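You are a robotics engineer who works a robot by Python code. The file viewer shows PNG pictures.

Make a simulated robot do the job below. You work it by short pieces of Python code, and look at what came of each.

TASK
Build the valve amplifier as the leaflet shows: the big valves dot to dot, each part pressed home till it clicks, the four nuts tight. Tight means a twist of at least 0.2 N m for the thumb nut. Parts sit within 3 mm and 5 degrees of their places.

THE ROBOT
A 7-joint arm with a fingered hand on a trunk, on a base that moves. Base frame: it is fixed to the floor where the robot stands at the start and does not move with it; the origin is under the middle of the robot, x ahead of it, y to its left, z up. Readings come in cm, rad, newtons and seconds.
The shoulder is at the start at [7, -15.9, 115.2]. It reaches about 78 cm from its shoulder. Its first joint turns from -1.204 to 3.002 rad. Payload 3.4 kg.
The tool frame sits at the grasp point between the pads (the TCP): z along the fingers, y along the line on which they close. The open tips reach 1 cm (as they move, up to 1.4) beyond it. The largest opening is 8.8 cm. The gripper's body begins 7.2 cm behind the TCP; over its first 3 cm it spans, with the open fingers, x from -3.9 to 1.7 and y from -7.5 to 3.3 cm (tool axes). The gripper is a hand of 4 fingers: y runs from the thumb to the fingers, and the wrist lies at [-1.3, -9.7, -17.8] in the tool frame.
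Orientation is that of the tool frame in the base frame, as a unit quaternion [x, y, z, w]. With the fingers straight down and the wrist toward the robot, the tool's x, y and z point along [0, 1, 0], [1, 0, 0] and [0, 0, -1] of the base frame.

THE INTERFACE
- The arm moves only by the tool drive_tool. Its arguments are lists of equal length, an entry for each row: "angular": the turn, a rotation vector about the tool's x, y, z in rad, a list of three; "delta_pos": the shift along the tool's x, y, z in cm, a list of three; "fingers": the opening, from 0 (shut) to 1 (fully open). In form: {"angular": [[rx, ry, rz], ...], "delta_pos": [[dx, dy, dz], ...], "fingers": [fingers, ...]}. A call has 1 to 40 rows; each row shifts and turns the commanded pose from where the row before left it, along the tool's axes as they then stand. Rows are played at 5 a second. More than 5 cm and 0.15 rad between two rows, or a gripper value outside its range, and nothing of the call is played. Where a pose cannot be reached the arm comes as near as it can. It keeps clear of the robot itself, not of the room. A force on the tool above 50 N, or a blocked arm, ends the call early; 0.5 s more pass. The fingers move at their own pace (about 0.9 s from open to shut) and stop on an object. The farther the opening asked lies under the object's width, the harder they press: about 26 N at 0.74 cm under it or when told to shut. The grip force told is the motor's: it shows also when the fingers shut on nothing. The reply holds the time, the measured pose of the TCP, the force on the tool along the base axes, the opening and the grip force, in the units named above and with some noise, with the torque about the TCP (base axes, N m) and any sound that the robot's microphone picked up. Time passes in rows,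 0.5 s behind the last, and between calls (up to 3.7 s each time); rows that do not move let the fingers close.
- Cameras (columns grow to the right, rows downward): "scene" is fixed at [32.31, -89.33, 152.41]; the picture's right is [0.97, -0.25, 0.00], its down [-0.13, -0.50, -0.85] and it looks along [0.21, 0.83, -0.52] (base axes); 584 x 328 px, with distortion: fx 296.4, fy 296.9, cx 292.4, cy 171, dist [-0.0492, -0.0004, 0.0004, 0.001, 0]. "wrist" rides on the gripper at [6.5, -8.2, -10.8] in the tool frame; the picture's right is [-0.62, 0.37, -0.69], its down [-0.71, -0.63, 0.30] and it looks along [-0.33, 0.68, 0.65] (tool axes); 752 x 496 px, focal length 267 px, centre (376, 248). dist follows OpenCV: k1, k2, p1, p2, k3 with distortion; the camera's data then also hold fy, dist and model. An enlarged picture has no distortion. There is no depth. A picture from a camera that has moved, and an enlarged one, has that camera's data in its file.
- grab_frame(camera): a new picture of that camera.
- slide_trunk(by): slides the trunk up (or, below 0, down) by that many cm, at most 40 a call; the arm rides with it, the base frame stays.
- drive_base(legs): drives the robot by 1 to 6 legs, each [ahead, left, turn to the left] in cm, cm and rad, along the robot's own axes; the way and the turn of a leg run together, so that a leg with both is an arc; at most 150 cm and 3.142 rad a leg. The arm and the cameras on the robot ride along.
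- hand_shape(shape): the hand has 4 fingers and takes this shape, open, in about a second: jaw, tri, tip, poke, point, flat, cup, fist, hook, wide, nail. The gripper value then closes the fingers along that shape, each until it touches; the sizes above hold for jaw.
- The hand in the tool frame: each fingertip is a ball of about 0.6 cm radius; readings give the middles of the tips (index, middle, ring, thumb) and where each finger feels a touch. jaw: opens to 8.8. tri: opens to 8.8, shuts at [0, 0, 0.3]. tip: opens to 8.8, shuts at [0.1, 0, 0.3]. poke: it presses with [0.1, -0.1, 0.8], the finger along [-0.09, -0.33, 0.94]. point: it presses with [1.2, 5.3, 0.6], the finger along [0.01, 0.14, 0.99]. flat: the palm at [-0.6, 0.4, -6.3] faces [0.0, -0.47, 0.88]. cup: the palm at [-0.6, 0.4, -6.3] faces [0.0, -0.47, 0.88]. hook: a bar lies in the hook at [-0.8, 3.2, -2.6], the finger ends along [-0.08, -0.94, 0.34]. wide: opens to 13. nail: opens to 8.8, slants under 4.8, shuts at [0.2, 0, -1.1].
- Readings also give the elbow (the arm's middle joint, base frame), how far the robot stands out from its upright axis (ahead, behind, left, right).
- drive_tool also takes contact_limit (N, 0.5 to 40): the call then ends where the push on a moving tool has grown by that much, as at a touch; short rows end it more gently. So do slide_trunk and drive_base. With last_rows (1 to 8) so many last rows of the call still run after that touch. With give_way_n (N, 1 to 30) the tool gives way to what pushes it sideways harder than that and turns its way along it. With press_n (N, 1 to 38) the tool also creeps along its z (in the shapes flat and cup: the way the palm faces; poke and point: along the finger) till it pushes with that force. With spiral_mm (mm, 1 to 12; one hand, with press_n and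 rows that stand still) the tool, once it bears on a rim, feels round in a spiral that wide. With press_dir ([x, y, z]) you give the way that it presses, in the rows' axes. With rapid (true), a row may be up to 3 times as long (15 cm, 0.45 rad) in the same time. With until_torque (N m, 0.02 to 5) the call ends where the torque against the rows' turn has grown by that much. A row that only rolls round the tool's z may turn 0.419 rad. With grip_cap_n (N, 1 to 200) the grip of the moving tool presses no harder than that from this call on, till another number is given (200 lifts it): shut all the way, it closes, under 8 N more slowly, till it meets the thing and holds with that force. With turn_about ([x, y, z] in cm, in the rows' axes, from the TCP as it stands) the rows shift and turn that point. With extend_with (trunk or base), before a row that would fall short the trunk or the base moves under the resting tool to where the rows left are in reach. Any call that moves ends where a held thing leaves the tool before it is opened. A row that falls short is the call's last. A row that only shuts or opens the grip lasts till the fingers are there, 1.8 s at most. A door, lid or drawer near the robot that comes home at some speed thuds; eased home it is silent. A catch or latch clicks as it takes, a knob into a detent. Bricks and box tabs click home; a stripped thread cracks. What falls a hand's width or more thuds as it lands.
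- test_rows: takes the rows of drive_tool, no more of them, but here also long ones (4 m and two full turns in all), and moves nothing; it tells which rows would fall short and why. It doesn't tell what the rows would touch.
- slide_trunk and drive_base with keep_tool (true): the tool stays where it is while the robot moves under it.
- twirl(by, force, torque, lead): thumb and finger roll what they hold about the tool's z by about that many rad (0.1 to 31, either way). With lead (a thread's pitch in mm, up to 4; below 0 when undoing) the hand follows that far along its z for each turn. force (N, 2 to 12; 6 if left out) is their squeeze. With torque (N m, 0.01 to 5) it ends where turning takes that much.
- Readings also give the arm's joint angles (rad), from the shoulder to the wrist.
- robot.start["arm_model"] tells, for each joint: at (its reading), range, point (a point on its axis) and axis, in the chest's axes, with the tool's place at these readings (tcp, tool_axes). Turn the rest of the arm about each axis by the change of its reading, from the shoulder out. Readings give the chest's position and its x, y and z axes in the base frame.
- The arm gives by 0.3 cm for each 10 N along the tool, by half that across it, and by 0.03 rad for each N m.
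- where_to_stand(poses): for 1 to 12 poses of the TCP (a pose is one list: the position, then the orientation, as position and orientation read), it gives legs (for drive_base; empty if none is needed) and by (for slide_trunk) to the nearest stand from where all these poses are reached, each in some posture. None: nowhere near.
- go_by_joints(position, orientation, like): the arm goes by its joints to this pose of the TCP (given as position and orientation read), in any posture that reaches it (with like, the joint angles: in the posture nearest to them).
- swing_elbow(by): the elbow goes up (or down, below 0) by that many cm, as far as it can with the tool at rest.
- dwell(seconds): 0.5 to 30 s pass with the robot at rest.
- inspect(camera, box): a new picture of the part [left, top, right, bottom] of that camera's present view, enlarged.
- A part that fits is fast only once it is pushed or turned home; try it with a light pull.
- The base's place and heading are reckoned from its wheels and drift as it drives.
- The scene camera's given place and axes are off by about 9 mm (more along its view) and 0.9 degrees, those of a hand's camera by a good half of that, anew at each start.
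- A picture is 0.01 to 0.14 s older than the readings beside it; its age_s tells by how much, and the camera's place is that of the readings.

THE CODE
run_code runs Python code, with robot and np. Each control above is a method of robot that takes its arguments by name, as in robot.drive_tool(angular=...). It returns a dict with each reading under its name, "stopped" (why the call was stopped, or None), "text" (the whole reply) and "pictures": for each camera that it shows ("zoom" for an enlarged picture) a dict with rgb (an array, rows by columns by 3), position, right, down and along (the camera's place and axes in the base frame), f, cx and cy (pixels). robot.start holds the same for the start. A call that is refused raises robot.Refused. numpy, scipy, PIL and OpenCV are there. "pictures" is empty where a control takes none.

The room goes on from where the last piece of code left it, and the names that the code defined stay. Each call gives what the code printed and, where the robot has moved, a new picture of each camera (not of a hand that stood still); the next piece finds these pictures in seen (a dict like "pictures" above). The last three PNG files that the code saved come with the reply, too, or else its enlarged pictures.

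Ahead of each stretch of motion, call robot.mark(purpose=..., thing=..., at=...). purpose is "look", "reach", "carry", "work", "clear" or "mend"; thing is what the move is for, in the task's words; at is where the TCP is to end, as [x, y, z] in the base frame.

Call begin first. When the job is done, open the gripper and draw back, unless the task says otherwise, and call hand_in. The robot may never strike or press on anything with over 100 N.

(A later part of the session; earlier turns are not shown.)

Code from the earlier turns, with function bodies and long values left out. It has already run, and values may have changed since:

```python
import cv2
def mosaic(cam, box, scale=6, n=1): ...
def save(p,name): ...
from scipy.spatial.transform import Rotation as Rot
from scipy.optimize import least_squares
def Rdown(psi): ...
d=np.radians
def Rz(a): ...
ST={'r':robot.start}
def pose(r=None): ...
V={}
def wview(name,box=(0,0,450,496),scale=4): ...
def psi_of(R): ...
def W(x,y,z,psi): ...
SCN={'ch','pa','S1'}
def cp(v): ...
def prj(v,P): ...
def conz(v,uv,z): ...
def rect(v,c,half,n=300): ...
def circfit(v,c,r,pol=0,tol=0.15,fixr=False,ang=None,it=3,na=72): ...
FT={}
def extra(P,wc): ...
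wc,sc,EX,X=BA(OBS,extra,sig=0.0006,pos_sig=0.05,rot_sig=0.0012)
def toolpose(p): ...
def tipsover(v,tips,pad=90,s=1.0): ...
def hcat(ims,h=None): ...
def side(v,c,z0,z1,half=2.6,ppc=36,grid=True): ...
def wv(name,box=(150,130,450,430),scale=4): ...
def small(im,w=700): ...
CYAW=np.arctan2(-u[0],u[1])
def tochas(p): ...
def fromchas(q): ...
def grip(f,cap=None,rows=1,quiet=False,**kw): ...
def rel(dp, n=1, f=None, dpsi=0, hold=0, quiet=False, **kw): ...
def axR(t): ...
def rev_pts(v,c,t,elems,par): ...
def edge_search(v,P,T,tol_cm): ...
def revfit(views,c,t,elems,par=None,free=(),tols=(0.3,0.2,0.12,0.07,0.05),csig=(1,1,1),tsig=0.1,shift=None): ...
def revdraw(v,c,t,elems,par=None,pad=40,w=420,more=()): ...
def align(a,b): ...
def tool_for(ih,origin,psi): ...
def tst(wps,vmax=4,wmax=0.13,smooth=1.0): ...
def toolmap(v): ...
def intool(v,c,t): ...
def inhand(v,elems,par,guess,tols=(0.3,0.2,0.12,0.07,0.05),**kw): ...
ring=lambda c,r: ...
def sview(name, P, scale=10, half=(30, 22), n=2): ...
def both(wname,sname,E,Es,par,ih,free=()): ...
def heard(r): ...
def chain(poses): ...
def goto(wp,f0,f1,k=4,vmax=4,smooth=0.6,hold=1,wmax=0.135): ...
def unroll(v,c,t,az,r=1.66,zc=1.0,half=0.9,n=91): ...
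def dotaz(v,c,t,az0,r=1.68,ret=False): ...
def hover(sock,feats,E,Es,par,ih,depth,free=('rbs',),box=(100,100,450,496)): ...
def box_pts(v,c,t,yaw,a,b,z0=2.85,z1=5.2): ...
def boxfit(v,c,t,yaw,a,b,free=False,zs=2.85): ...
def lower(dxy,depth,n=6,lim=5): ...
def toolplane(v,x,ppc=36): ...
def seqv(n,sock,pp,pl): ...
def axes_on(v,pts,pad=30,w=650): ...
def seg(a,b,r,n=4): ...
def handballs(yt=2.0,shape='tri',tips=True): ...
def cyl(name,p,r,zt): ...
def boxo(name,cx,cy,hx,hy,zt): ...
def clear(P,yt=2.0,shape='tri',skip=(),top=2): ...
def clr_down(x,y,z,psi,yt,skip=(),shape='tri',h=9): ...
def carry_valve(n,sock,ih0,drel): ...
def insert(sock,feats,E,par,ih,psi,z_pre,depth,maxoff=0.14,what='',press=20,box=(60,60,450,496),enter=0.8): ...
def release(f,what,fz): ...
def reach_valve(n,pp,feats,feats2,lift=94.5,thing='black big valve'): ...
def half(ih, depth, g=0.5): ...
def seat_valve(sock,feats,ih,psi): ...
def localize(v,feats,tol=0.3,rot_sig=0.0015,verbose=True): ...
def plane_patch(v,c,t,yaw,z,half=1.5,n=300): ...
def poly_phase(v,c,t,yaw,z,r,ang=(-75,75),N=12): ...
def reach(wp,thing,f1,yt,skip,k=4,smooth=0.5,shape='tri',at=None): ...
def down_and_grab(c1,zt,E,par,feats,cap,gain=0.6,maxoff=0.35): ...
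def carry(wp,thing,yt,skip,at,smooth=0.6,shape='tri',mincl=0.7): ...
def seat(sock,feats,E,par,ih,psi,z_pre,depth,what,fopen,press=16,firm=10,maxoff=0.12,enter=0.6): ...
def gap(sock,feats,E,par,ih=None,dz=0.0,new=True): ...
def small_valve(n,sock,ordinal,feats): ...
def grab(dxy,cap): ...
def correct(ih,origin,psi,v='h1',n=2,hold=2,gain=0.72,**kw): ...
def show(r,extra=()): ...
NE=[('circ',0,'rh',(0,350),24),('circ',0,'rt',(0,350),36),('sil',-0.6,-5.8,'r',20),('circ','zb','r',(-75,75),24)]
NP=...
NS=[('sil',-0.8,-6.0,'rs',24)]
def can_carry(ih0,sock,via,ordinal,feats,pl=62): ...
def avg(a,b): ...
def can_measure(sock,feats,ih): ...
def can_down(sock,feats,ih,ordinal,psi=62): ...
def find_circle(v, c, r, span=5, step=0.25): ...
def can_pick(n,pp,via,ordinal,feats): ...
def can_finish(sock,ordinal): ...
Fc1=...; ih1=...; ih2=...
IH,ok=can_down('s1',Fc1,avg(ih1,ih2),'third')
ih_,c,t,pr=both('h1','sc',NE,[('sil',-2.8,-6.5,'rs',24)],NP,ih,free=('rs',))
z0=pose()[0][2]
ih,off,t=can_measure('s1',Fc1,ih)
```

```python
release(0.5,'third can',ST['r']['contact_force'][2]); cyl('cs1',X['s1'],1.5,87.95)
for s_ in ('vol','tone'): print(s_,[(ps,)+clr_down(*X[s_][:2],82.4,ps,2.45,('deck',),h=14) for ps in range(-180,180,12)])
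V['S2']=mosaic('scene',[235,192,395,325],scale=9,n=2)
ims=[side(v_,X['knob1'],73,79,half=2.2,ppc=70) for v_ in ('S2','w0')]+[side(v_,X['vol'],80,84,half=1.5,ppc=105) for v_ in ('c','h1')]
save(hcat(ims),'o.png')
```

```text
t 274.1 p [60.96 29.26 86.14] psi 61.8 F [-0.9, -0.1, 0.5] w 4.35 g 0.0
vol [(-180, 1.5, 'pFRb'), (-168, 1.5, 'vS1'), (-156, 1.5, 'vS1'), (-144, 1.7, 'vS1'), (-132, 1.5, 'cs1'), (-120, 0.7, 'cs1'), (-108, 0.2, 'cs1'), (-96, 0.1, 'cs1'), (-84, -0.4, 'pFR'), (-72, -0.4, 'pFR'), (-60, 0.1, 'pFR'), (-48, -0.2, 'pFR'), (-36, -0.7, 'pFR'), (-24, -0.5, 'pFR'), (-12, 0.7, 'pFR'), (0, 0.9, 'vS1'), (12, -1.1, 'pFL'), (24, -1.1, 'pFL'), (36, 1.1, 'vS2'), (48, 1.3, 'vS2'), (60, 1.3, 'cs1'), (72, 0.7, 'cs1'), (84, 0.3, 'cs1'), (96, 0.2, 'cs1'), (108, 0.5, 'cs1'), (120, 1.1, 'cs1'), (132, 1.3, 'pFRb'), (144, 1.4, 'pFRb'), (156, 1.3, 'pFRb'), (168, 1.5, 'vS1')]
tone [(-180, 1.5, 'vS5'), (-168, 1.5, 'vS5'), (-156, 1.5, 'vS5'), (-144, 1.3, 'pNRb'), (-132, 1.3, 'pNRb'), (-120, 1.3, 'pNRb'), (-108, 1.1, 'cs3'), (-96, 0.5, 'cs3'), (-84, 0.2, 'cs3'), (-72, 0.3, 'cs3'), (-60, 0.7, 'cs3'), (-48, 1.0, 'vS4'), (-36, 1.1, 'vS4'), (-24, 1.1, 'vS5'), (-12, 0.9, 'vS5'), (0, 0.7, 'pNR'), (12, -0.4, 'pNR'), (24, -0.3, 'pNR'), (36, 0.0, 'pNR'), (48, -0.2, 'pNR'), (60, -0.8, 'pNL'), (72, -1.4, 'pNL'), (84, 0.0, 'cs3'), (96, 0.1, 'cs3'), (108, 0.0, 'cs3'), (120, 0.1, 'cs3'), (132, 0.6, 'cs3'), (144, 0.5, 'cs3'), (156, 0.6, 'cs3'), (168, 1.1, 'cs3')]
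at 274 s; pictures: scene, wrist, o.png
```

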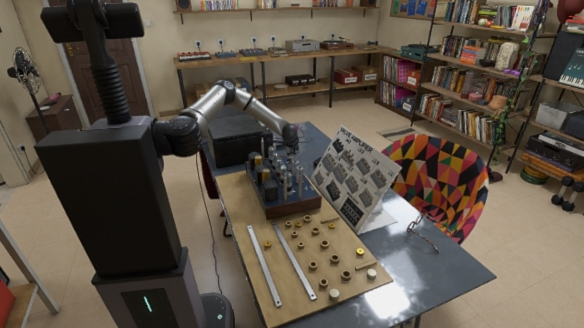

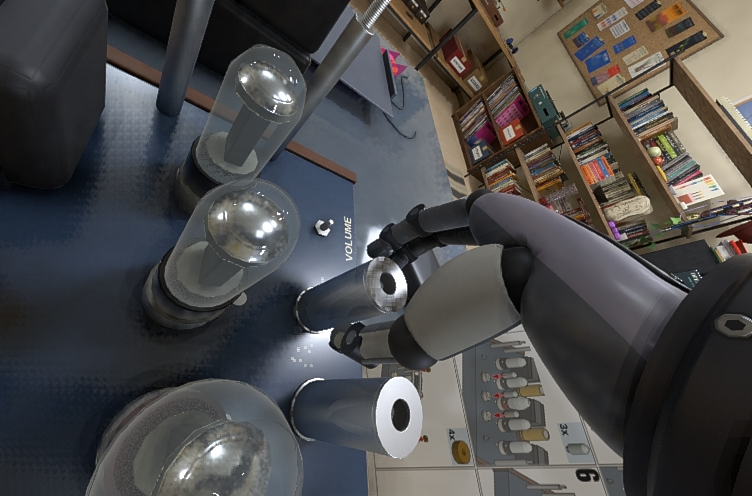

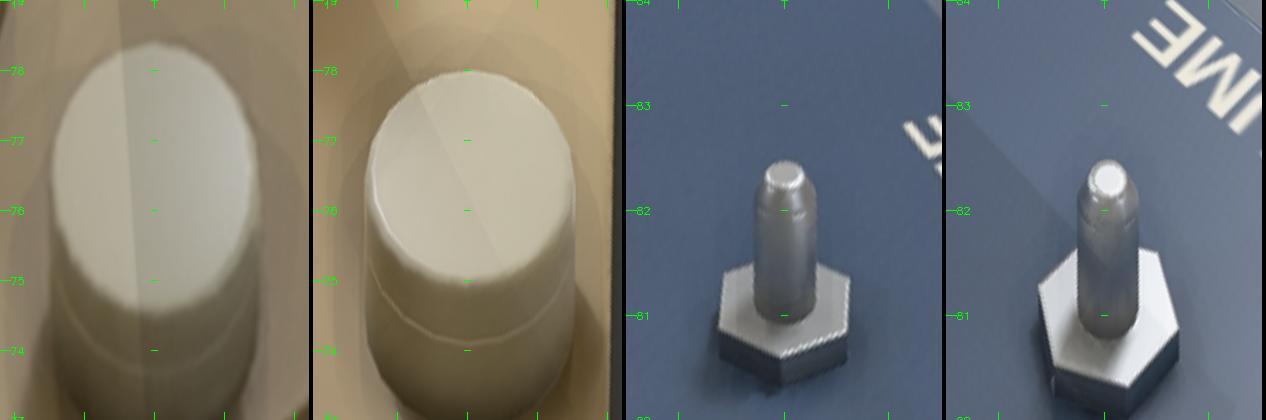

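```python
BE=[('circ',0,'rt',(0,350),40),('circ','zm','r',(-75,75),24),('circ','zb','r',(-70,70),20),('sil',-0.3,-1.7,'r',6)]
BP={'rt':1.44,'r':1.5,'zm':-0.9,'zb':-1.9}
for n_ in ('knob1','knob2'):
    c,t,pr,q=revfit(['S2','w0'],X[n_],[0,0],BE,BP,free=tuple(BP),csig=(0.2,0.2,0.1),tsig=0.001,tols=(0.15,0.1,0.07,0.05)); print(n_,c,{k:round(float(x),3) for k,x in pr.items()},q); X[n_]=c
n='knob1';c=X[n];p,R=pose()
reach([(p+[0,0,6.5],R),W(64,13,99,52),W(62,-6,97,40),W(c[0],c[1],85,20),W(c[0],c[1],79,20)],'first knob',0.52,2.7,(),at=[c[0],c[1],76.05])
wview('q',(60,60,450,496)); FK=['n1','n2','n3','n4','barB_n','barA_n']; localize('q',FK)
c1,t,pr,q=revfit(['q'],c,[0,0],BE,BP,free=tuple(BP),csig=(1,1,0.001),tsig=0.001,tols=(0.2,0.15,0.1,0.07,0.05)); print('seen',c1-c,{k:round(float(x),3) for k,x in pr.items()},q)
save(revdraw('q',c1,t,BE,pr,pad=60,w=500),'o.png')
```

```text
knob1 [ 58.814 -36.611  76.57 ] {'rt': 1.443, 'r': 1.498, 'zm': -0.819, 'zb': -1.957} (0.0101, 0.78)
knob2 [ 73.074 -32.294  76.559] {'rt': 1.444, 'r': 1.483, 'zm': -0.841, 'zb': -1.983} (0.0083, 0.82)
clear (0.6, 'cs1') (3.1, 'cs1')
t 279.7 p [ 58.99 -36.66  78.81] psi 20.2 F [-0.3, 0.1, 1.2] w 4.52 g 0.2 mF [0.0, 0.18, -0.26] | joint angles [2.286, 1.967, -1.974, 1.03, -0.845, 1.428, 1.155] | elbow [44.42, -14.27, 107.31]
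loc q [-0.022 -0.121 -0.059] [-0.002 -0.004 -0.111] res mm 0.04 ['n4', 'barB_n']
seen [-0.016  0.031 -0.   ] {'rt': 1.459, 'r': 1.5, 'zm': -0.666, 'zb': -1.94} (0.0078, 0.88)
at 280 s; pictures: scene, wrist, o.png
```

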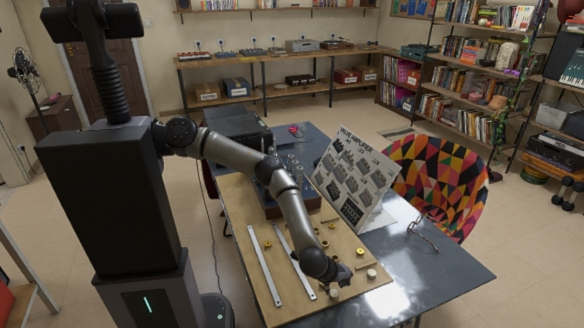

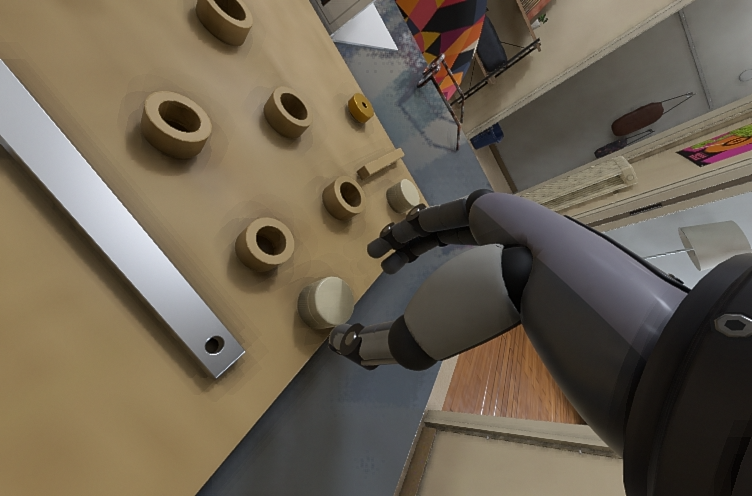

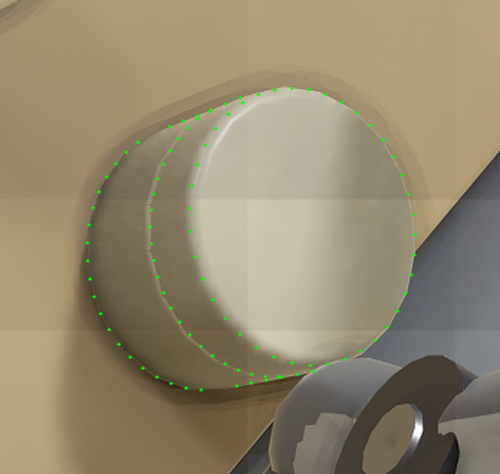

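```python
BE=[('circ',0,'rt',(85,275),40),('circ','zm','r',(-75,75),24),('circ','zb','r',(-70,70),20),('sil',-0.3,-1.7,'r',6)]
c1,t,pr,q=revfit(['q'],c1,[0,0],BE,pr,free=tuple(BP),csig=(1,1,0.001),tsig=0.001,tols=(0.1,0.07,0.05)); BP={k:float(x) for k,x in pr.items()}; print(c1,BP,q)
BP['rs']=1.48; BS=[('sil',-0.2,-1.8,'rs',14),('circ','zb','rs',(-80,80),20)]
ih0=down_and_grab(c1,76.0,BE,BP,FK,20)
def knob_carry(ih0,sock,via,ordinal,feats,pl):
    tgt=tool_for(ih0,X[sock]+[0,0,1.0+1.95],pl)
    robot.mark(purpose='carry',thing=ordinal+' knob',at=[float(x) for x in tgt[0]-[0,0,2.1]])
    p,R=pose()
    carry([(p+[0,0,5],R)]+via+[(tgt[0]+[0.6,0,9],tgt[1]),(tgt[0]+[0,0,3],tgt[1]),tgt],ordinal+' knob',1.7,('deck',),tgt[0]-[0,0,2.1],smooth=0.5)
    v=wview('h1',(60,60,450,496)); localize('h1',feats,verbose=False); sview('sc',X[sock]+[0,0,2],n=3)
    ih1,c,t=inhand('h1',BE,BP,ih0); print('  wrist only',c-axR(t)[:,2]*1.95-X[sock])
    save(hcat([revdraw('h1',c,t,BE,BP,pad=150,w=480,more=[ring(X[sock],0.175)]),revdraw('sc',c,t,BS,BP,pad=90,w=400,more=[ring(X[sock],0.175)])]),'o.png')
    return ih1
Fv=['vol','pFR','pFL','D1','D2',('s1f',(100,220)),'cs1','cs2']
for k in ('s1','s2','s3'): X['c'+k]=X[k]+[0,0,5.575]; FT['c'+k]=(0.592,0)
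Fv=['vol','pFR','D1','D2',('s1f',(100,220))]
ih1=knob_carry(ih0,'vol',[W(62,-22,88,28),W(66,2,97,42),W(65,24,97,54)],'first',Fv,57)
```

```text
[ 58.783 -36.581  76.57 ] {'rt': 1.4696095222138064, 'r': 1.5007869925909705, 'zm': -0.6419613145362848, 'zb': -1.9821713486722223} (0.0059, 0.84)
loc p2 [-0.015 -0.172  0.017] [-0.01   0.001 -0.003] res mm 0.01 ['barB_n']
rel [-0.052 -0.079  0.575] (0.0084, 0.8) [-0.047  0.011 -0.   ]
t 283.3 p [ 58.94 -36.51  76.04] psi 20.2 F [-0.5, 0.6, 1.1] w 1.83 g 13.8 mF [0.31, -0.03, 0.37] | fingertips [[0.84, 1.56, 0.39], [-0.7, 1.61, 0.27], [-2.11, -0.67, -5.37], [-0.08, -1.94, 0.2]]
clear (1.9, 'cs1')
t 289.7 p [60.78 35.79 84.53] psi 57.0 F [0.4, -0.6, -0.7] w 1.88 g 19.5 mF [-0.16, -0.05, -0.2] | joint angles [1.824, 0.314, -0.859, 1.384, -1.176, 0.672, 1.557] | elbow [33.3, 22.89, 119.91]
[[0.67, 1.42, 0.4], [-0.84, 1.52, 0.26], [-2.18, -0.39, -5.52], [-0.08, -1.94, 0.2]]
loc h1 [ 0.053 -0.087  0.062] [ 0.02   0.004 -0.023] res mm 0.14 ['vol', 'D2', 's1f']
inhand [-0.124  0.095 -0.362] tilt deg [ 3.765 -0.245] (0.0085, 0.76) world tilt [-2.848  2.175]
  wrist only [ 0.348 -0.132  0.492]
at 290 s; pictures: scene, wrist, o.png
```

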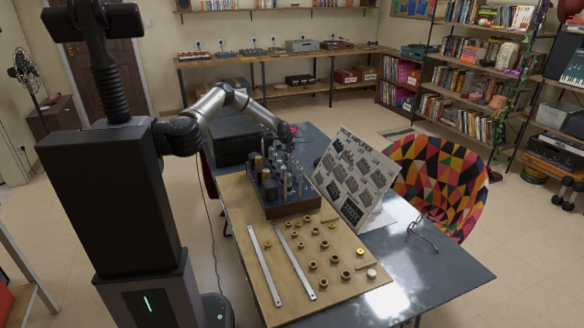

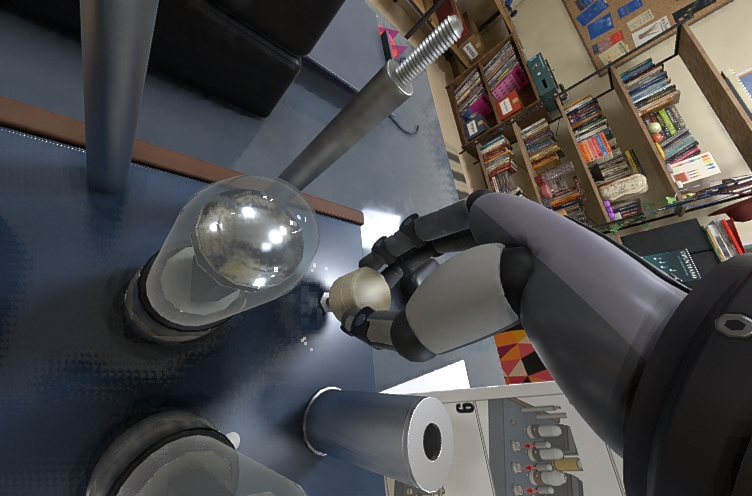

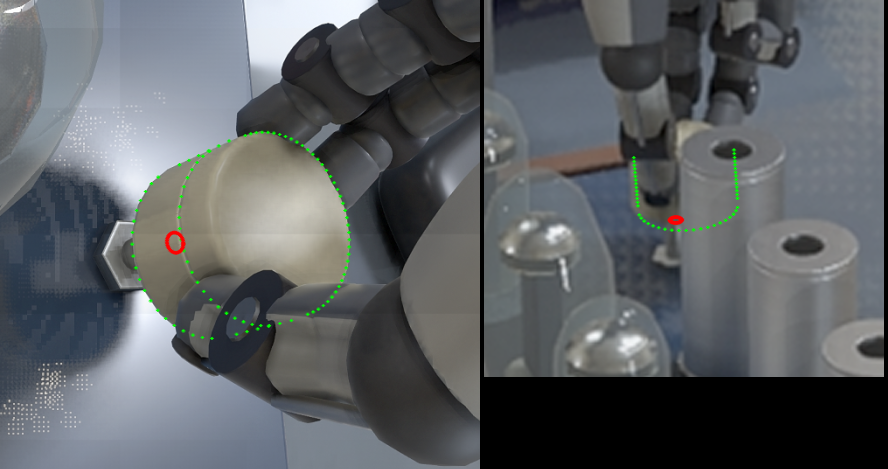

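```python
v=wview('h1',(60,0,500,496))
Fv=['pFR','D2',('s1f',(100,220)),'cs1']
localize('h1',Fv)
print(circfit('h1',X['cs1'],0.592,0),X['cs1'],circfit('h1',X['pFR'],0.2,0,tol=0.1),X['pFR'])
def knob_inhand(v,ih,z=None):
    p,R=toolmap(v); a=R@ih[1]; g=ih[0].copy()
    if z is not None: g[2]=z
    c,t,pr,q=revfit([v],p+R@g,[-a[1],a[0]],BE,BP,free=('rt','r'),csig=(1,1,0.01),tols=(0.25,0.15,0.1,0.07,0.05)); ih=intool(v,c,t)
    print('inhand',ih[0],np.degrees(ih[1][:2]),q,'r %.3f %.3f'%(pr['rt'],pr['r']),'mid',ih[0]-ih[1]*0.9); return ih,c,t,pr
for z in (-0.45,-0.6,-0.75):
    ih,c,t,pr=knob_inhand('h1',ih0,z); print('   ',c-axR(t)[:,2]*1.95-X['vol'])
ih,c,t,pr=knob_inhand('h1',ih0,-0.6)
hexv=np.array([X['vol']+[0.72*np.cos(CYAW+a),0.72*np.sin(CYAW+a),-1.15] for a in np.arange(6)*np.pi/3])
save(hcat([revdraw('h1',c,t,BE,pr,pad=120,w=600,more=[ring(X['vol']-[0,0,1.15],0.3),hexv]),revdraw('sc',c,t,BS,BP,pad=60,w=500,more=[ring(X['vol'],0.175)])]),'o.png')
```

```text
loc h1 [ 0.067 -0.101 -0.008] [-0.002 -0.019  0.029] res mm 0.09 ['D2', 's1f', 'cs1']
(array([60.968, 29.379, 87.925]), np.float64(0.5945688373351341), 0.002797215191171154) [60.96  29.38  87.925] (array([55.584, 40.312, 94.   ]), np.float64(0.09635180671001937), 0.013517148919958727) [55.539 40.261 94.   ]
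inhand [-0.065  0.017 -0.45 ] [ 3.576 -0.899] (0.0099, 0.76) r 1.456 1.477 mid [-0.121  0.031  0.448]
    [ 0.279 -0.153  0.514]
inhand [ 0.034 -0.086 -0.599] [ 4.147 -0.67 ] (0.0102, 0.79) r 1.423 1.450 mid [-0.031 -0.076  0.299]
    [ 0.152 -0.202  0.665]
inhand [ 0.129 -0.204 -0.747] [ 4.317 -1.155] (0.0116, 0.75) r 1.394 1.421 mid [ 0.061 -0.186  0.15 ]
    [ 0.024 -0.237  0.816]
inhand [ 0.034 -0.086 -0.599] [ 4.147 -0.67 ] (0.0102, 0.79) r 1.423 1.450 mid [-0.031 -0.076  0.299]
at 290 s; pictures: o.png
```

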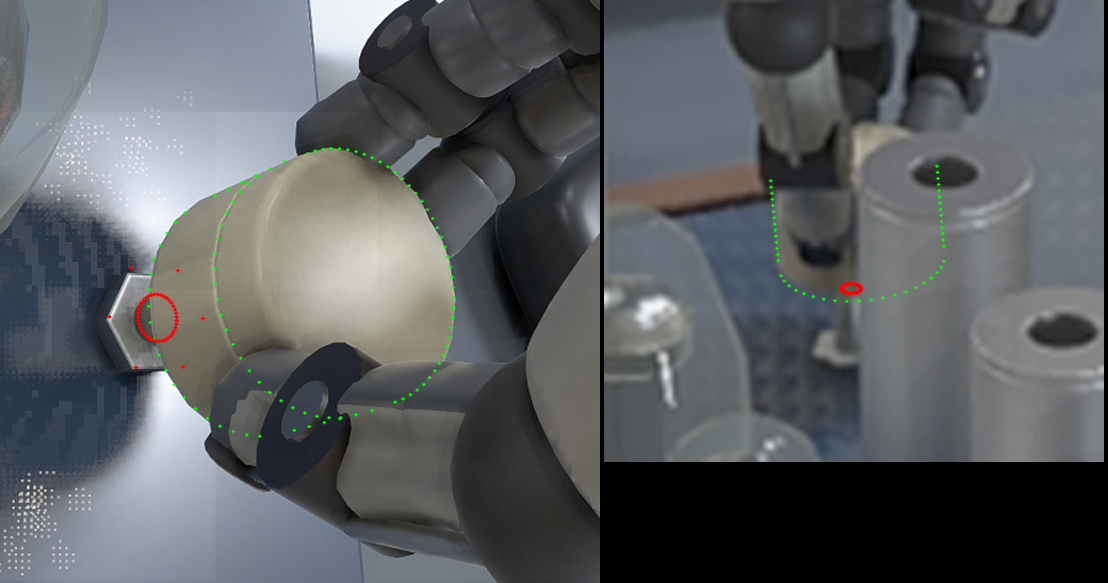

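```python
IH,c,t,pr=knob_inhand('h1',ih0,-0.55)
def knob_off(sock,feats,ih):
    wview('h1',(60,0,500,496)); localize('h1',feats,verbose=False); ih,c,t,pr=knob_inhand('h1',ih); off=c-axR(t)[:,2]*1.95-X[sock]; print('   hole',off,'tilt',np.degrees(t))
    hexv=np.array([X[sock]+[0.75*np.cos(CYAW+a),0.75*np.sin(CYAW+a),-1.15] for a in np.arange(6)*np.pi/3])
    save(revdraw('h1',c,t,BE,pr,pad=120,w=400,more=[hexv]),'o.png'); return ih,off
correct(half(IH,1.95,0.75),X['vol']+[0,0,0.35+1.95],57,gain=0.85)
IH,off=knob_off('vol',Fv,IH)
if np.hypot(*off[:2])<0.2:
    robot.mark(purpose='work',thing='press the first knob home',at=[float(x) for x in pose()[0]-[0,0,off[2]+1.15]])
    need=off[2]+1.15; dn=lower(-0.8*off[:2],need+0.25); print('down',dn,'of',need)
    IH,off=knob_off('vol',Fv,IH)
```

```text
inhand [-0.001 -0.031 -0.549] [4.511 0.142] (0.0117, 0.8) r 1.424 1.474 mid [-0.072 -0.033  0.348]
t 290.6 p [60.51 36.07 84.12] psi 57.0 F [0.2, -1.1, 0.2] w 1.85 g 19.5 mF [-0.18, 0.11, -0.3]
loc h1 [-0.065 -0.175  0.014] [ 0.033 -0.049  0.027] res mm 0.24 ['pFR', 'D2', 's1f', 'cs1']
inhand [-0.005 -0.048 -0.55 ] [ 4.046 -0.326] (0.0103, 0.79) r 1.433 1.469 mid [-0.068 -0.043  0.348]
   hole [-0.174  0.023  0.343] tilt [-0.218 -0.931]
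t 292.6 p [60.67 35.76 82.59] psi 57.0 F [0.4, -1.2, 0.9] w 1.86 g 19.5 HEARD snap STOP stopped in row 6: the force on the tool changed by as much as was aske
down 1.5300000000000011 of 1.4928348377179161
loc h1 [ 0.098 -0.114 -0.081] [-0.02  -0.015  0.067] res mm 0.17 ['D2', 's1f', 'cs1']
inhand [-0.005 -0.052 -0.549] [ 5.243 -1.038] (0.009, 0.83) r 1.439 1.484 mid [-0.088 -0.036  0.347]
   hole [ 0.032 -0.008 -1.234] tilt [-0.3   -2.382]
at 293 s; pictures: scene, wrist, o.png
```

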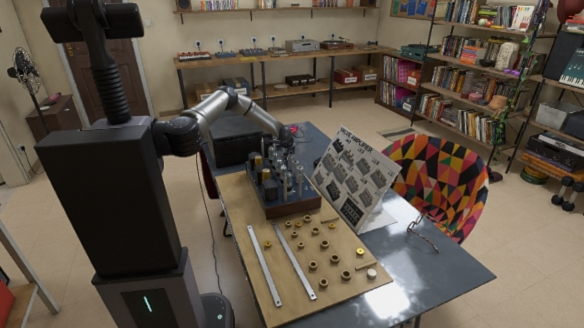

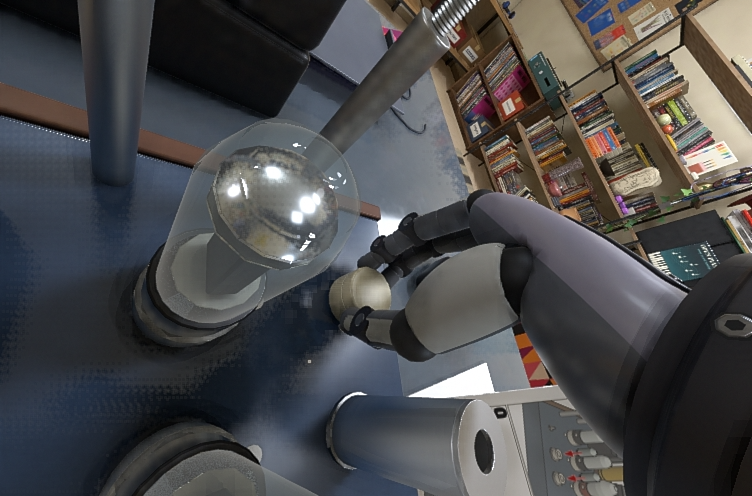

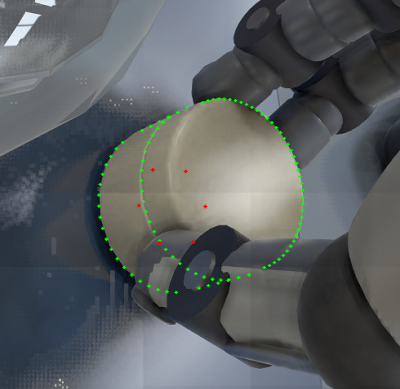

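```python
grip(0,rows=3,press_n=9); release(0.47,'first knob',ST['r']['contact_force'][2]); cyl('kvol',X['vol'],1.5,83.1)
wview('h2',(60,0,500,496)); localize('h2',Fv,verbose=False)
c,t,pr,q=revfit(['h2'],X['vol']+[0,0,0.75],[0,0],BE,BP,tols=(0.2,0.15,0.1,0.07,0.05)); print('knob',c-X['vol'],np.degrees(t),q)
n='knob2';c=X[n];p,R=pose()
reach([(p+[0,0,5],R),(p+[1,-0.3,12],R),W(66,14,98,35),W(71,-14,92,0),W(c[0],c[1],84,-24),W(c[0],c[1],79,-24)],'second knob',0.52,2.5,('deck',),k=5,at=[c[0],c[1],76.05])
wview('q',(60,60,450,496)); localize('q',FK)
c1,t,pr,q=revfit(['q'],c,[0,0],BE,BP,csig=(1,1,0.001),tsig=0.001,tols=(0.25,0.15,0.1,0.07,0.05)); print('seen',c1-c,q)
save(revdraw('q',c1,t,BE,pr,pad=160,w=400),'o.png')
assert q[1]>0.72
ih0=down_and_grab(c1,76.0,BE,BP,FK,20)
Ft=['pNR','pNL','D4',('s3f',(-40,80)),'cs3','cs2']
ih1=knob_carry(ih0,'tone',[W(71,-18,88,-23),W(67,0,96,-22)],'second',Ft,-22)
```

```text
t 293.4 p [60.65 35.77 82.54] psi 57.1 F [2.3, -2.8, 6.8] w 1.87 g 20.4 mF [1.86, -2.05, 4.78] | fingertips [[0.81, 1.37, 0.49], [-0.84, 1.52, 0.26], [-2.18, -0.39, -5.52], [-0.08, -1.94, 0.2]]
t 294.9 p [60.38 35.98 82.38] psi 56.9 F [-0.1, -0.6, -1.2] w 4.15 g 0.1
loc h2 [-0.021 -0.016 -0.023] [-0.042  0.006  0.111] res mm 0.27 ['D2', 's1f', 'cs1']
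knob [0.054 0.021 0.606] [ 0.623 -2.004] (0.0077, 0.92)
clear (0.7, 'kvol') (2.5, 'cs1')
t 300.9 p [ 73.47 -32.21  78.85] psi -23.8 F [-0.9, 0.7, 0.6] w 4.51 g 0.0 mF [-0.09, -0.11, -0.08] | joint angles [2.288, 1.742, -1.665, 0.82, -1.316, 0.572, 2.145] | elbow [47.34, -9.47, 110.57]
loc q [ 0.006 -0.216 -0.008] [-0.014 -0.    -0.005] res mm 0.01 ['n4']
seen [ 0.013  0.109 -0.   ] (0.0101, 0.81)
loc p2 [-0.015 -0.069 -0.012] [-0.004  0.001 -0.002] res mm 0.00 ['n4']
rel [-0.174  0.007  0.461] (0.0096, 0.83) [-0.027 -0.01  -0.   ]
t 304.3 p [ 73.04 -32.22  76.2 ] psi -23.8 F [-0.2, -0.7, -1.2] w 2.33 g 15.4 mF [0.3, 0.22, 0.31] | fingertips [[0.75, 1.62, 0.25], [-0.81, 1.6, 0.29], [-2.17, -0.6, -4.96], [-0.05, -1.88, 0.16]]
clear (2.3, 'vS5')
t 309.1 p [63.37 11.82 84.54] psi -22.0 F [-0.5, -0.1, -1.0] w 1.93 g 19.5 mF [0.29, 0.27, -0.4] | joint angles [1.901, 0.314, -0.967, 1.854, -1.328, 0.194, 2.639] | elbow [33.34, 22.55, 121.94]
[[0.81, 1.45, 0.29], [-0.82, 1.53, 0.31], [-2.07, -0.3, -5.51], [0.0, -1.83, 0.19]]
loc h1 [-0.115  0.019 -0.002] [-0.009  0.013  0.004] res mm 0.02 ['D4', 'cs3']
inhand [-0.129  0.122 -0.177] tilt deg [ 1.174 -1.579] (0.0085, 0.8) world tilt [-1.074  1.703]
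  wrist only [0.068 0.072 0.447]
at 309 s; pictures: scene, wrist, o.png
```

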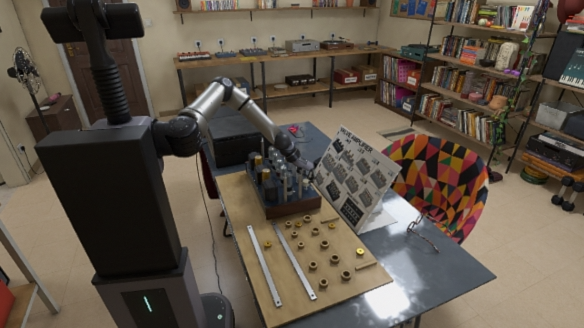

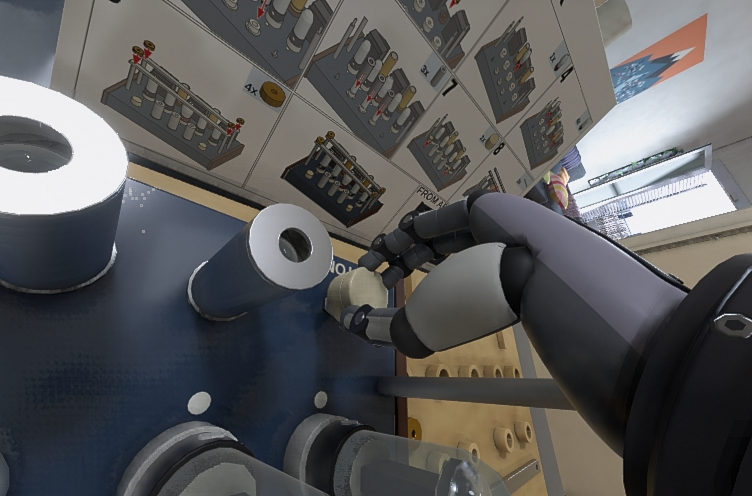

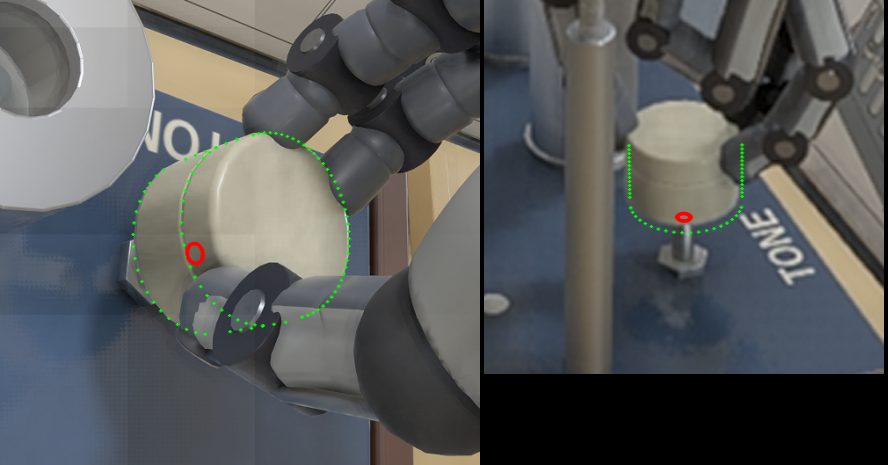

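```python
X['D5']=X['S5']+(X['D4']-X['S4']); FT['D5']=(0.41,-1)
for k in ('D1','D2','D3','D4'): FT[k]=(0.41,-1)
Ft=['D4','D5',('s3f',(40,160)),'cs3','cs2']
wview('h1',(60,0,500,496)); localize('h1',Ft)
g=(np.array([-0.05,-0.03,-0.45]),ih1[1])
IH,c,t,pr=both('h1','sc',BE,[('sil',-0.9,-1.8,'rs',8),('circ','zb','rs',(-80,60),24),('circ','zm','rs',(-70,30),16)],BP,g,free=('rt','r','rs')); off=c-axR(t)[:,2]*1.95-X['tone']; print(off)
IH2,c2,t2,pr2=knob_inhand('h1',g); print(c2-axR(t2)[:,2]*1.95-X['tone'])
IH=avg(IH,IH2)
correct(half(IH,1.95,0.6),X['tone']+[0,0,0.35+1.95],-22,gain=0.75)
IH,off=knob_off('tone',Ft,IH)
if np.hypot(*off[:2])<0.2:
    robot.mark(purpose='work',thing='press the second knob home',at=[float(x) for x in pose()[0]-[0,0,off[2]+1.2]])
    need=off[2]+1.2; dn=lower(-0.8*off[:2],need+0.25); print('down',dn,'of',need)
    IH,off=knob_off('tone',Ft,IH)
```

```text
loc h1 [-0.12   0.029  0.019] [-0.023 -0.011 -0.022] res mm 0.13 ['D4', 'D5', 's3f', 'cs3']
inhand [-0.038  0.018 -0.328] tilt deg [ 1.488 -1.029] (0.0137, 0.73) world tilt [-0.469  1.801] {'rt': 1.442, 'r': 1.479, 'rs': 1.503}
[-0.02   0.197  0.624]
inhand [-0.036 -0.024 -0.45 ] [ 2.112 -2.285] (0.0121, 0.78) r 1.321 1.534 mid [-0.069  0.012  0.449]
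[-0.026  0.179  0.747]
t 309.9 p [63.47 11.56 84.39] psi -22.0 F [-0.3, -0.2, 0.0] w 1.97 g 20.3 mF [0.14, 0.41, -0.52]
loc h1 [-0.178  0.031 -0.038] [-0.035 -0.001  0.014] res mm 0.10 ['D4', 'D5', 's3f', 'cs3']
inhand [ 0.021 -0.031 -0.387] [-1.145 -1.208] (0.0114, 0.74) r 1.424 1.475 mid [ 0.039 -0.012  0.512]
   hole [0.05  0.156 0.435] tilt [ 1.622 -1.333]
t 312.0 p [63.37 11.49 82.68] psi -22.0 F [0.8, 1.5, 1.4] w 1.98 g 19.7 HEARD snap STOP stopped in row 6: the force on the tool changed by as much as was aske
down 1.7099999999999937 of 1.6352451485499955
loc h1 [-0.048 -0.021  0.073] [-0.023 -0.019  0.01 ] res mm 0.17 ['D4', 'D5', 's3f', 'cs3']
inhand [ 0.028 -0.026 -0.387] [ 3.226 -1.3  ] (0.0104, 0.79) r 1.422 1.479 mid [-0.022 -0.005  0.511]
   hole [-0.026 -0.054 -1.14 ] tilt [-2.529  0.189]
at 312 s; pictures: scene, wrist, o.png
```

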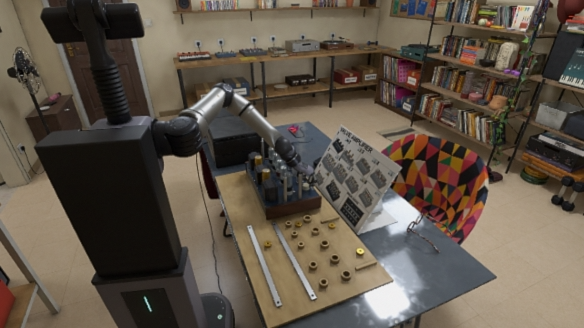

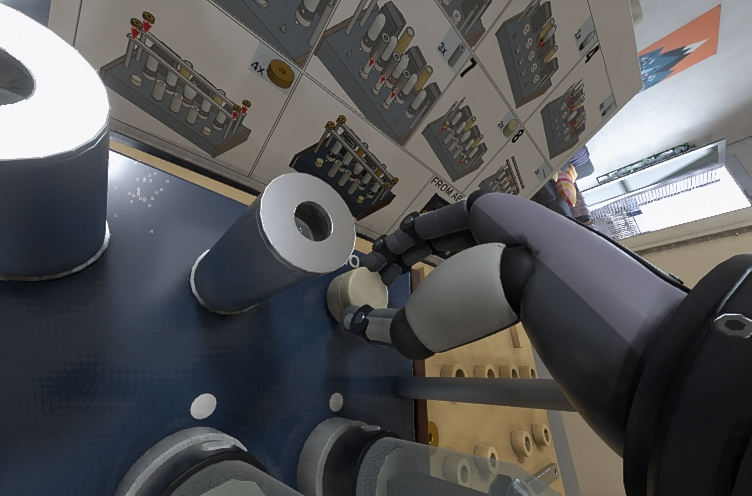

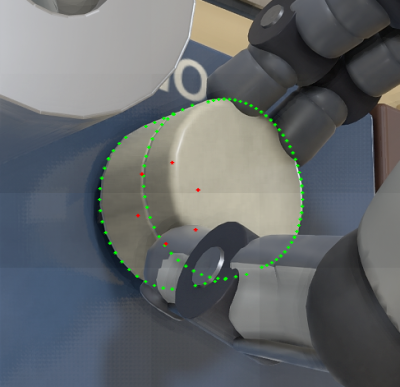

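```python
grip(0,rows=3,press_n=9); release(0.47,'second knob',ST['r']['contact_force'][2]); cyl('ktone',X['tone'],1.5,83.1)
wview('h2',(60,0,500,496)); localize('h2',Ft,verbose=False); sview('sc',X['tone']+[0,0,1],n=3)
c,t,pr,q=revfit(['h2','sc'],X['tone']+[0,0,0.75],[0,0],BE,BP,tols=(0.2,0.15,0.1,0.07,0.05)); print('knob',c-X['tone'],np.degrees(t),q)
V['S2']=mosaic('scene',[235,192,395,325],scale=9,n=2)
for n_ in ('n1','n2','n3','n4','barA_n','barA_f','barB_n','barB_f'): 
    cc,rr,e=circfit('S2',X[n_],*FT[n_],tol=0.2); print(n_,X[n_],(cc-X[n_])[:2],round(rr,2),round(e,3))
print(np.linalg.norm(X['barA_n']-X['barA_f']),np.linalg.norm(X['barB_n']-X['barB_f']),np.linalg.norm(X['pNL']-X['pFL']),np.linalg.norm(X['pNR']-X['pFR']))
print('corners',conz('w0',(1201,846),75.36),conz('w0',(1169,876),75.36),conz('c',(331,1442),75.36),conz('c',(436,1405),75.36))
b=conz('w0',(838,1060),75.36); 
ims=[rect(v_,X[k],2.0,320) for v_,k in (('w0','barB_n'),('c','barB_f'),('d','barB_f'))]+[side('S2',conz('S2',(712,979),75.36),73.5,77,half=1.7,ppc=91)]
save(hcat(ims),'o.png')
```

```text
t 312.8 p [63.41 11.7  82.75] psi -21.9 F [0.9, 1.7, 8.9] w 1.98 g 20.1 mF [1.37, 2.32, 4.87] | fingertips [[0.73, 1.47, 0.28], [-0.64, 1.61, 0.32], [-2.07, -0.3, -5.51], [-0.01, -1.77, 0.19]]
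t 314.4 p [63.42 11.55 82.76] psi -21.9 F [-0.1, -0.5, -1.0] w 4.07 g 0.0
loc h2 [ 0.012 -0.034 -0.024] [-0.035 -0.03  -0.002] res mm 0.18 ['D4', 'D5', 's3f', 'cs3']
knob [-0.018 -0.033  0.775] [ 1.312 -0.718] (0.0172, 0.65)
n1 [ 42.944 -11.318  75.992] [-0.02  0.  ] 0.33 0.008
n2 [56.211 -3.442 75.984] [-0.005 -0.029] 0.33 0.008
n3 [68.544 -7.411 75.987] [-0.02  -0.018] 0.32 0.01
n4 [ 73.587 -22.387  75.984] [-0.021 -0.017] 0.36 0.017
barA_n [ 42.124 -34.993  75.361] [-0.016 -0.013] 0.38 0.006
barA_f [37.67  -0.801 75.36 ] [-0.032  0.009] 0.38 0.014
barB_n [ 52.598 -35.155  75.361] [-0.016 -0.007] 0.39 0.007
barB_f [47.236 -1.107 75.363] [-0.013 -0.01 ] 0.37 0.011
34.480536727735846 34.46798316881556 34.308810806727834 34.349697610157655
corners [ 53.447 -36.261  75.36 ] [ 51.877 -36.519  75.36 ] [46.302 -0.081 75.36 ] [47.876  0.156 75.36 ]
at 314 s; pictures: scene, wrist, o.png
```

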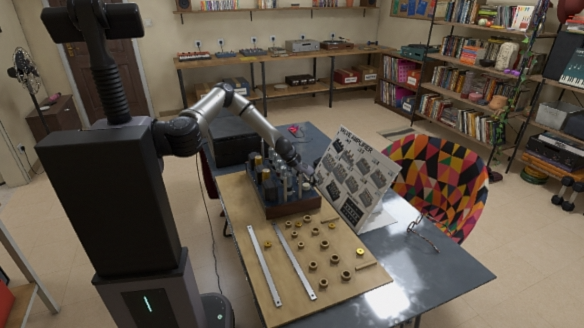

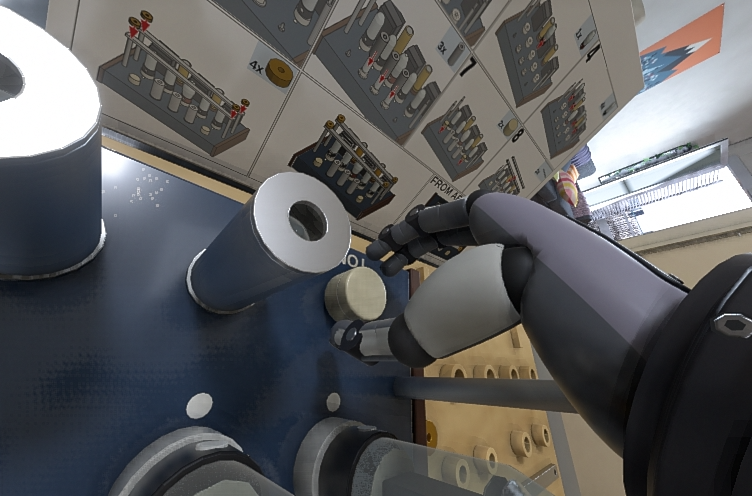

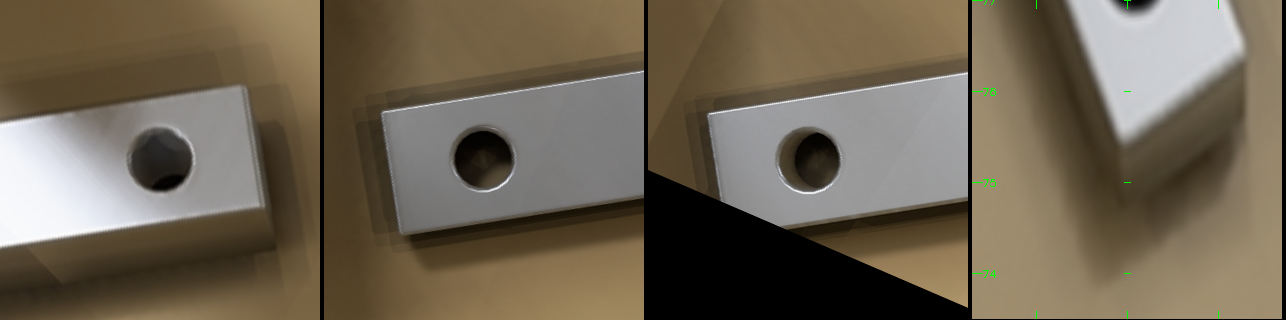

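```python
def Wt(x,y,z,psi,lean):
    return (np.array([x,y,z],float),Rdown(d(psi))@Rot.from_rotvec([d(lean),0,0]).as_matrix())
for ln in (4,-4): print(ln,(Wt(0,0,0,0,ln)[1]@np.array([[0,1.15,0.35],[0,-1.25,0.2]]).T)[2])
LEAN=-4
def barpose(k):
    a,b=X['bar%s_n'%k],X['bar%s_f'%k]; u=(b-a); return (a+b)/2,np.degrees(np.arctan2(-u[0],u[1]))
cB,yB=barpose('B'); cA,yA=barpose('A'); print(cB,yB,cA,yA)
mR=(X['pNR']+X['pFR'])/2; mL=(X['pNL']+X['pFL'])/2; print(mR,mL)
p,R=pose()
wp=[(p+[0,0,5],R),(p+[1,0,13],R),W(61,-4,97,-8),Wt(cB[0]+1,cB[1],86,yB,LEAN),Wt(cB[0],cB[1],78.5,yB,LEAN)]
rest=[Wt(cB[0],cB[1],75.5,yB,LEAN),Wt(cB[0]+1,cB[1],84,yB,LEAN),Wt(56,-17,98,yB,LEAN),Wt(58,0,98,7,LEAN),Wt(mR[0],mR[1],98,6.3,LEAN),Wt(mR[0],mR[1],92.8,6.3,LEAN)]
print(chain(wp+rest))
```

```text
4 [-0.429 -0.112]
-4 [-0.269 -0.287]
[ 49.917 -18.131  75.362] 8.948824733356371 [ 39.897 -17.897  75.36 ] 7.4208252355172215
[57.437 23.192 94.003] [51.265 22.482 94.035]
None
at 314 s; pictures: scene, wrist
```

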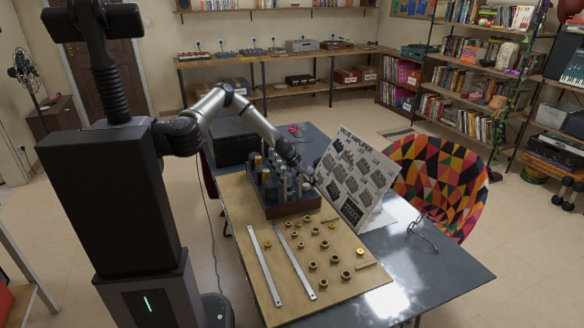

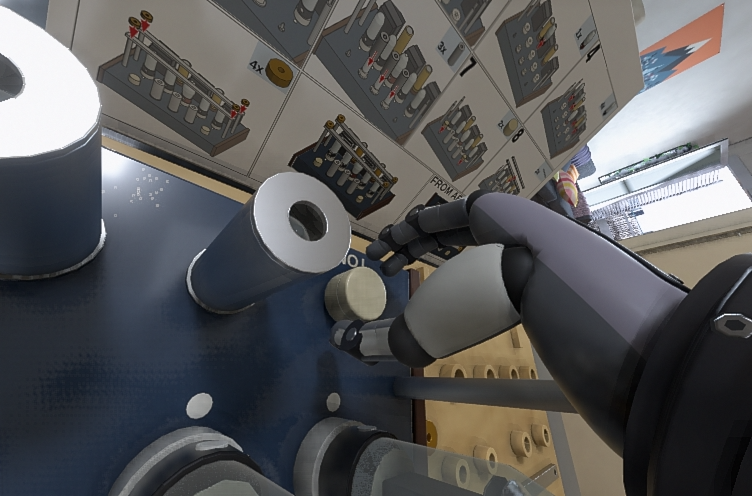

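```python
HL=17.22;BW=0.8;BT=0.8
def bar_pts(v,c,Rb,xr=(-17,17)):
    o=cp(v)[0]; ol=Rb.T@(o-c); P=[];T=[]   # bar axes: x width, y length, z up
    th=np.linspace(0,2*np.pi,24,endpoint=False)
    for s in (-1,1):
        rr=0.385 if v in SCN else 0.40
        P+=list(np.stack([rr*np.cos(th),s*HL+rr*np.sin(th),0*th],-1));T+=list(np.stack([-np.sin(th),np.cos(th),0*th],-1))
        for x in np.linspace(-0.6,0.6,6): P.append([x,s*(HL+1.2),0]);T.append([1,0,0])
    for y in np.linspace(-18,18,60):
        if abs(y)<2.2: continue
        for s in (-1,1):
            P.append([s*(BW-0.01),y,-0.01]);T.append([0,1,0])
            if s*ol[0]>BW+3 and v not in SCN: P.append([s*(BW-0.01),y,-BT+0.01]);T.append([0,1,0])
    return np.array(P,float)@Rb.T+c,np.array(T,float)@Rb.T
def barfit(views,c,Rb,tols=(0.4,0.25,0.15,0.1,0.06),sig=(1,1,1,0.1,0.1,0.1)):
    x=np.zeros(6); tr=lambda x:(c+x[:3],Rot.from_rotvec(x[3:]).as_matrix()@Rb)
    for tol in tols:
        M={v:edge_search(v,*bar_pts(v,*tr(x)),tol) for v in views}; N={v:len(M[v][0]) for v in views}
        def f(x):
            o=[]
            for v in views:
                e,nn,ppc,ok=M[v]; uv=prj(v,bar_pts(v,*tr(x))[0]); o.append((((uv-e)*nn).sum(1)/ppc)[ok&(ppc>0)])
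            return np.concatenate(o)
        sc_=max(0.02,tol*0.2)
        def ff(x):
            a=f(x); return np.r_[np.sign(a)*sc_*np.sqrt(np.log1p((a/sc_)**2)),x/np.array(sig)*0.03]
        x=least_squares(ff,x).x
    e=np.abs(f(x)); c_,R_=tr(x); return c_,R_,(round(float(np.median(e)),4),round(float(np.mean(e<0.035)),2))
def bardraw(v,c,Rb,w=600,more=(),crop=None):
    P,_=bar_pts(v,c,Rb); im=(255*(V[v]['rgb']/255.)**0.75).astype(np.uint8).copy(); uv=prj(v,P)
    if crop is not None:
        q=prj(v,crop[0]); h=int(crop[1]*V[v]['f']/np.linalg.norm(crop[0]-cp(v)[0])); l,t=int(q[0])-h,int(q[1])-h
        im=np.pad(im,((2000,2000),(2000,2000),(0,0)))[t+2000:t+2000+2*h,l+2000:l+2000+2*h]
    else: l=t=0
    s=w/max(im.shape[:2]); im=cv2.resize(im,None,fx=s,fy=s,interpolation=cv2.INTER_AREA if s<1 else cv2.INTER_CUBIC)
    for Q,col in [(uv,(0,255,0))]+[(np.atleast_2d(prj(v,m)),(255,0,0)) for m in more]:
        for q in Q:
            if abs(q).max()<1e4: cv2.circle(im,tuple(np.round(((q-[l,t]+0.5)*s-0.5)*16).astype(int)),16,col,-1,cv2.LINE_AA,4)
    return im
reach(wp,'first guard bar',0.42,2.5,('deck',),k=5,at=[cB[0],cB[1],75.5])
wview('q',(0,0,600,496),scale=3); localize('q',['n1','n2','n3','n4','barB_n','barB_f'])
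c,Rb,q=barfit(['q'],cB,Rz(d(yB)),sig=(1,1,0.002,0.001,0.001,0.1)); print(c-cB,np.degrees(Rot.from_matrix(Rb).as_rotvec()),q); p,R=toolmap('q'); print(c-p,psi_of(R))
save(bardraw('q',c,Rb,800),'o.png')
```

```text
clear (1.1, 'ktone') (1.9, 'pNR')
t 318.2 p [ 49.83 -18.21  78.46] psi 8.8 F [-0.2, -1.6, 0.1] w 3.67 g 0.1 mF [0.19, -0.55, -0.32] | joint angles [2.293, 1.41, -1.478, 2.107, -0.679, 1.4, 0.581] | elbow [48.72, -2.61, 116.38]
loc q [-0.064 -0.068  0.078] [ 0.131 -0.028  0.121] res mm 0.20 ['n1', 'n2', 'barB_n', 'barB_f']
[ 0.008  0.004 -0.   ] [0.016 0.017 8.969] (0.0133, 0.95)
[ 0.127  0.158 -3.196] 8.919242515477992
at 318 s; pictures: scene, wrist, o.png
```

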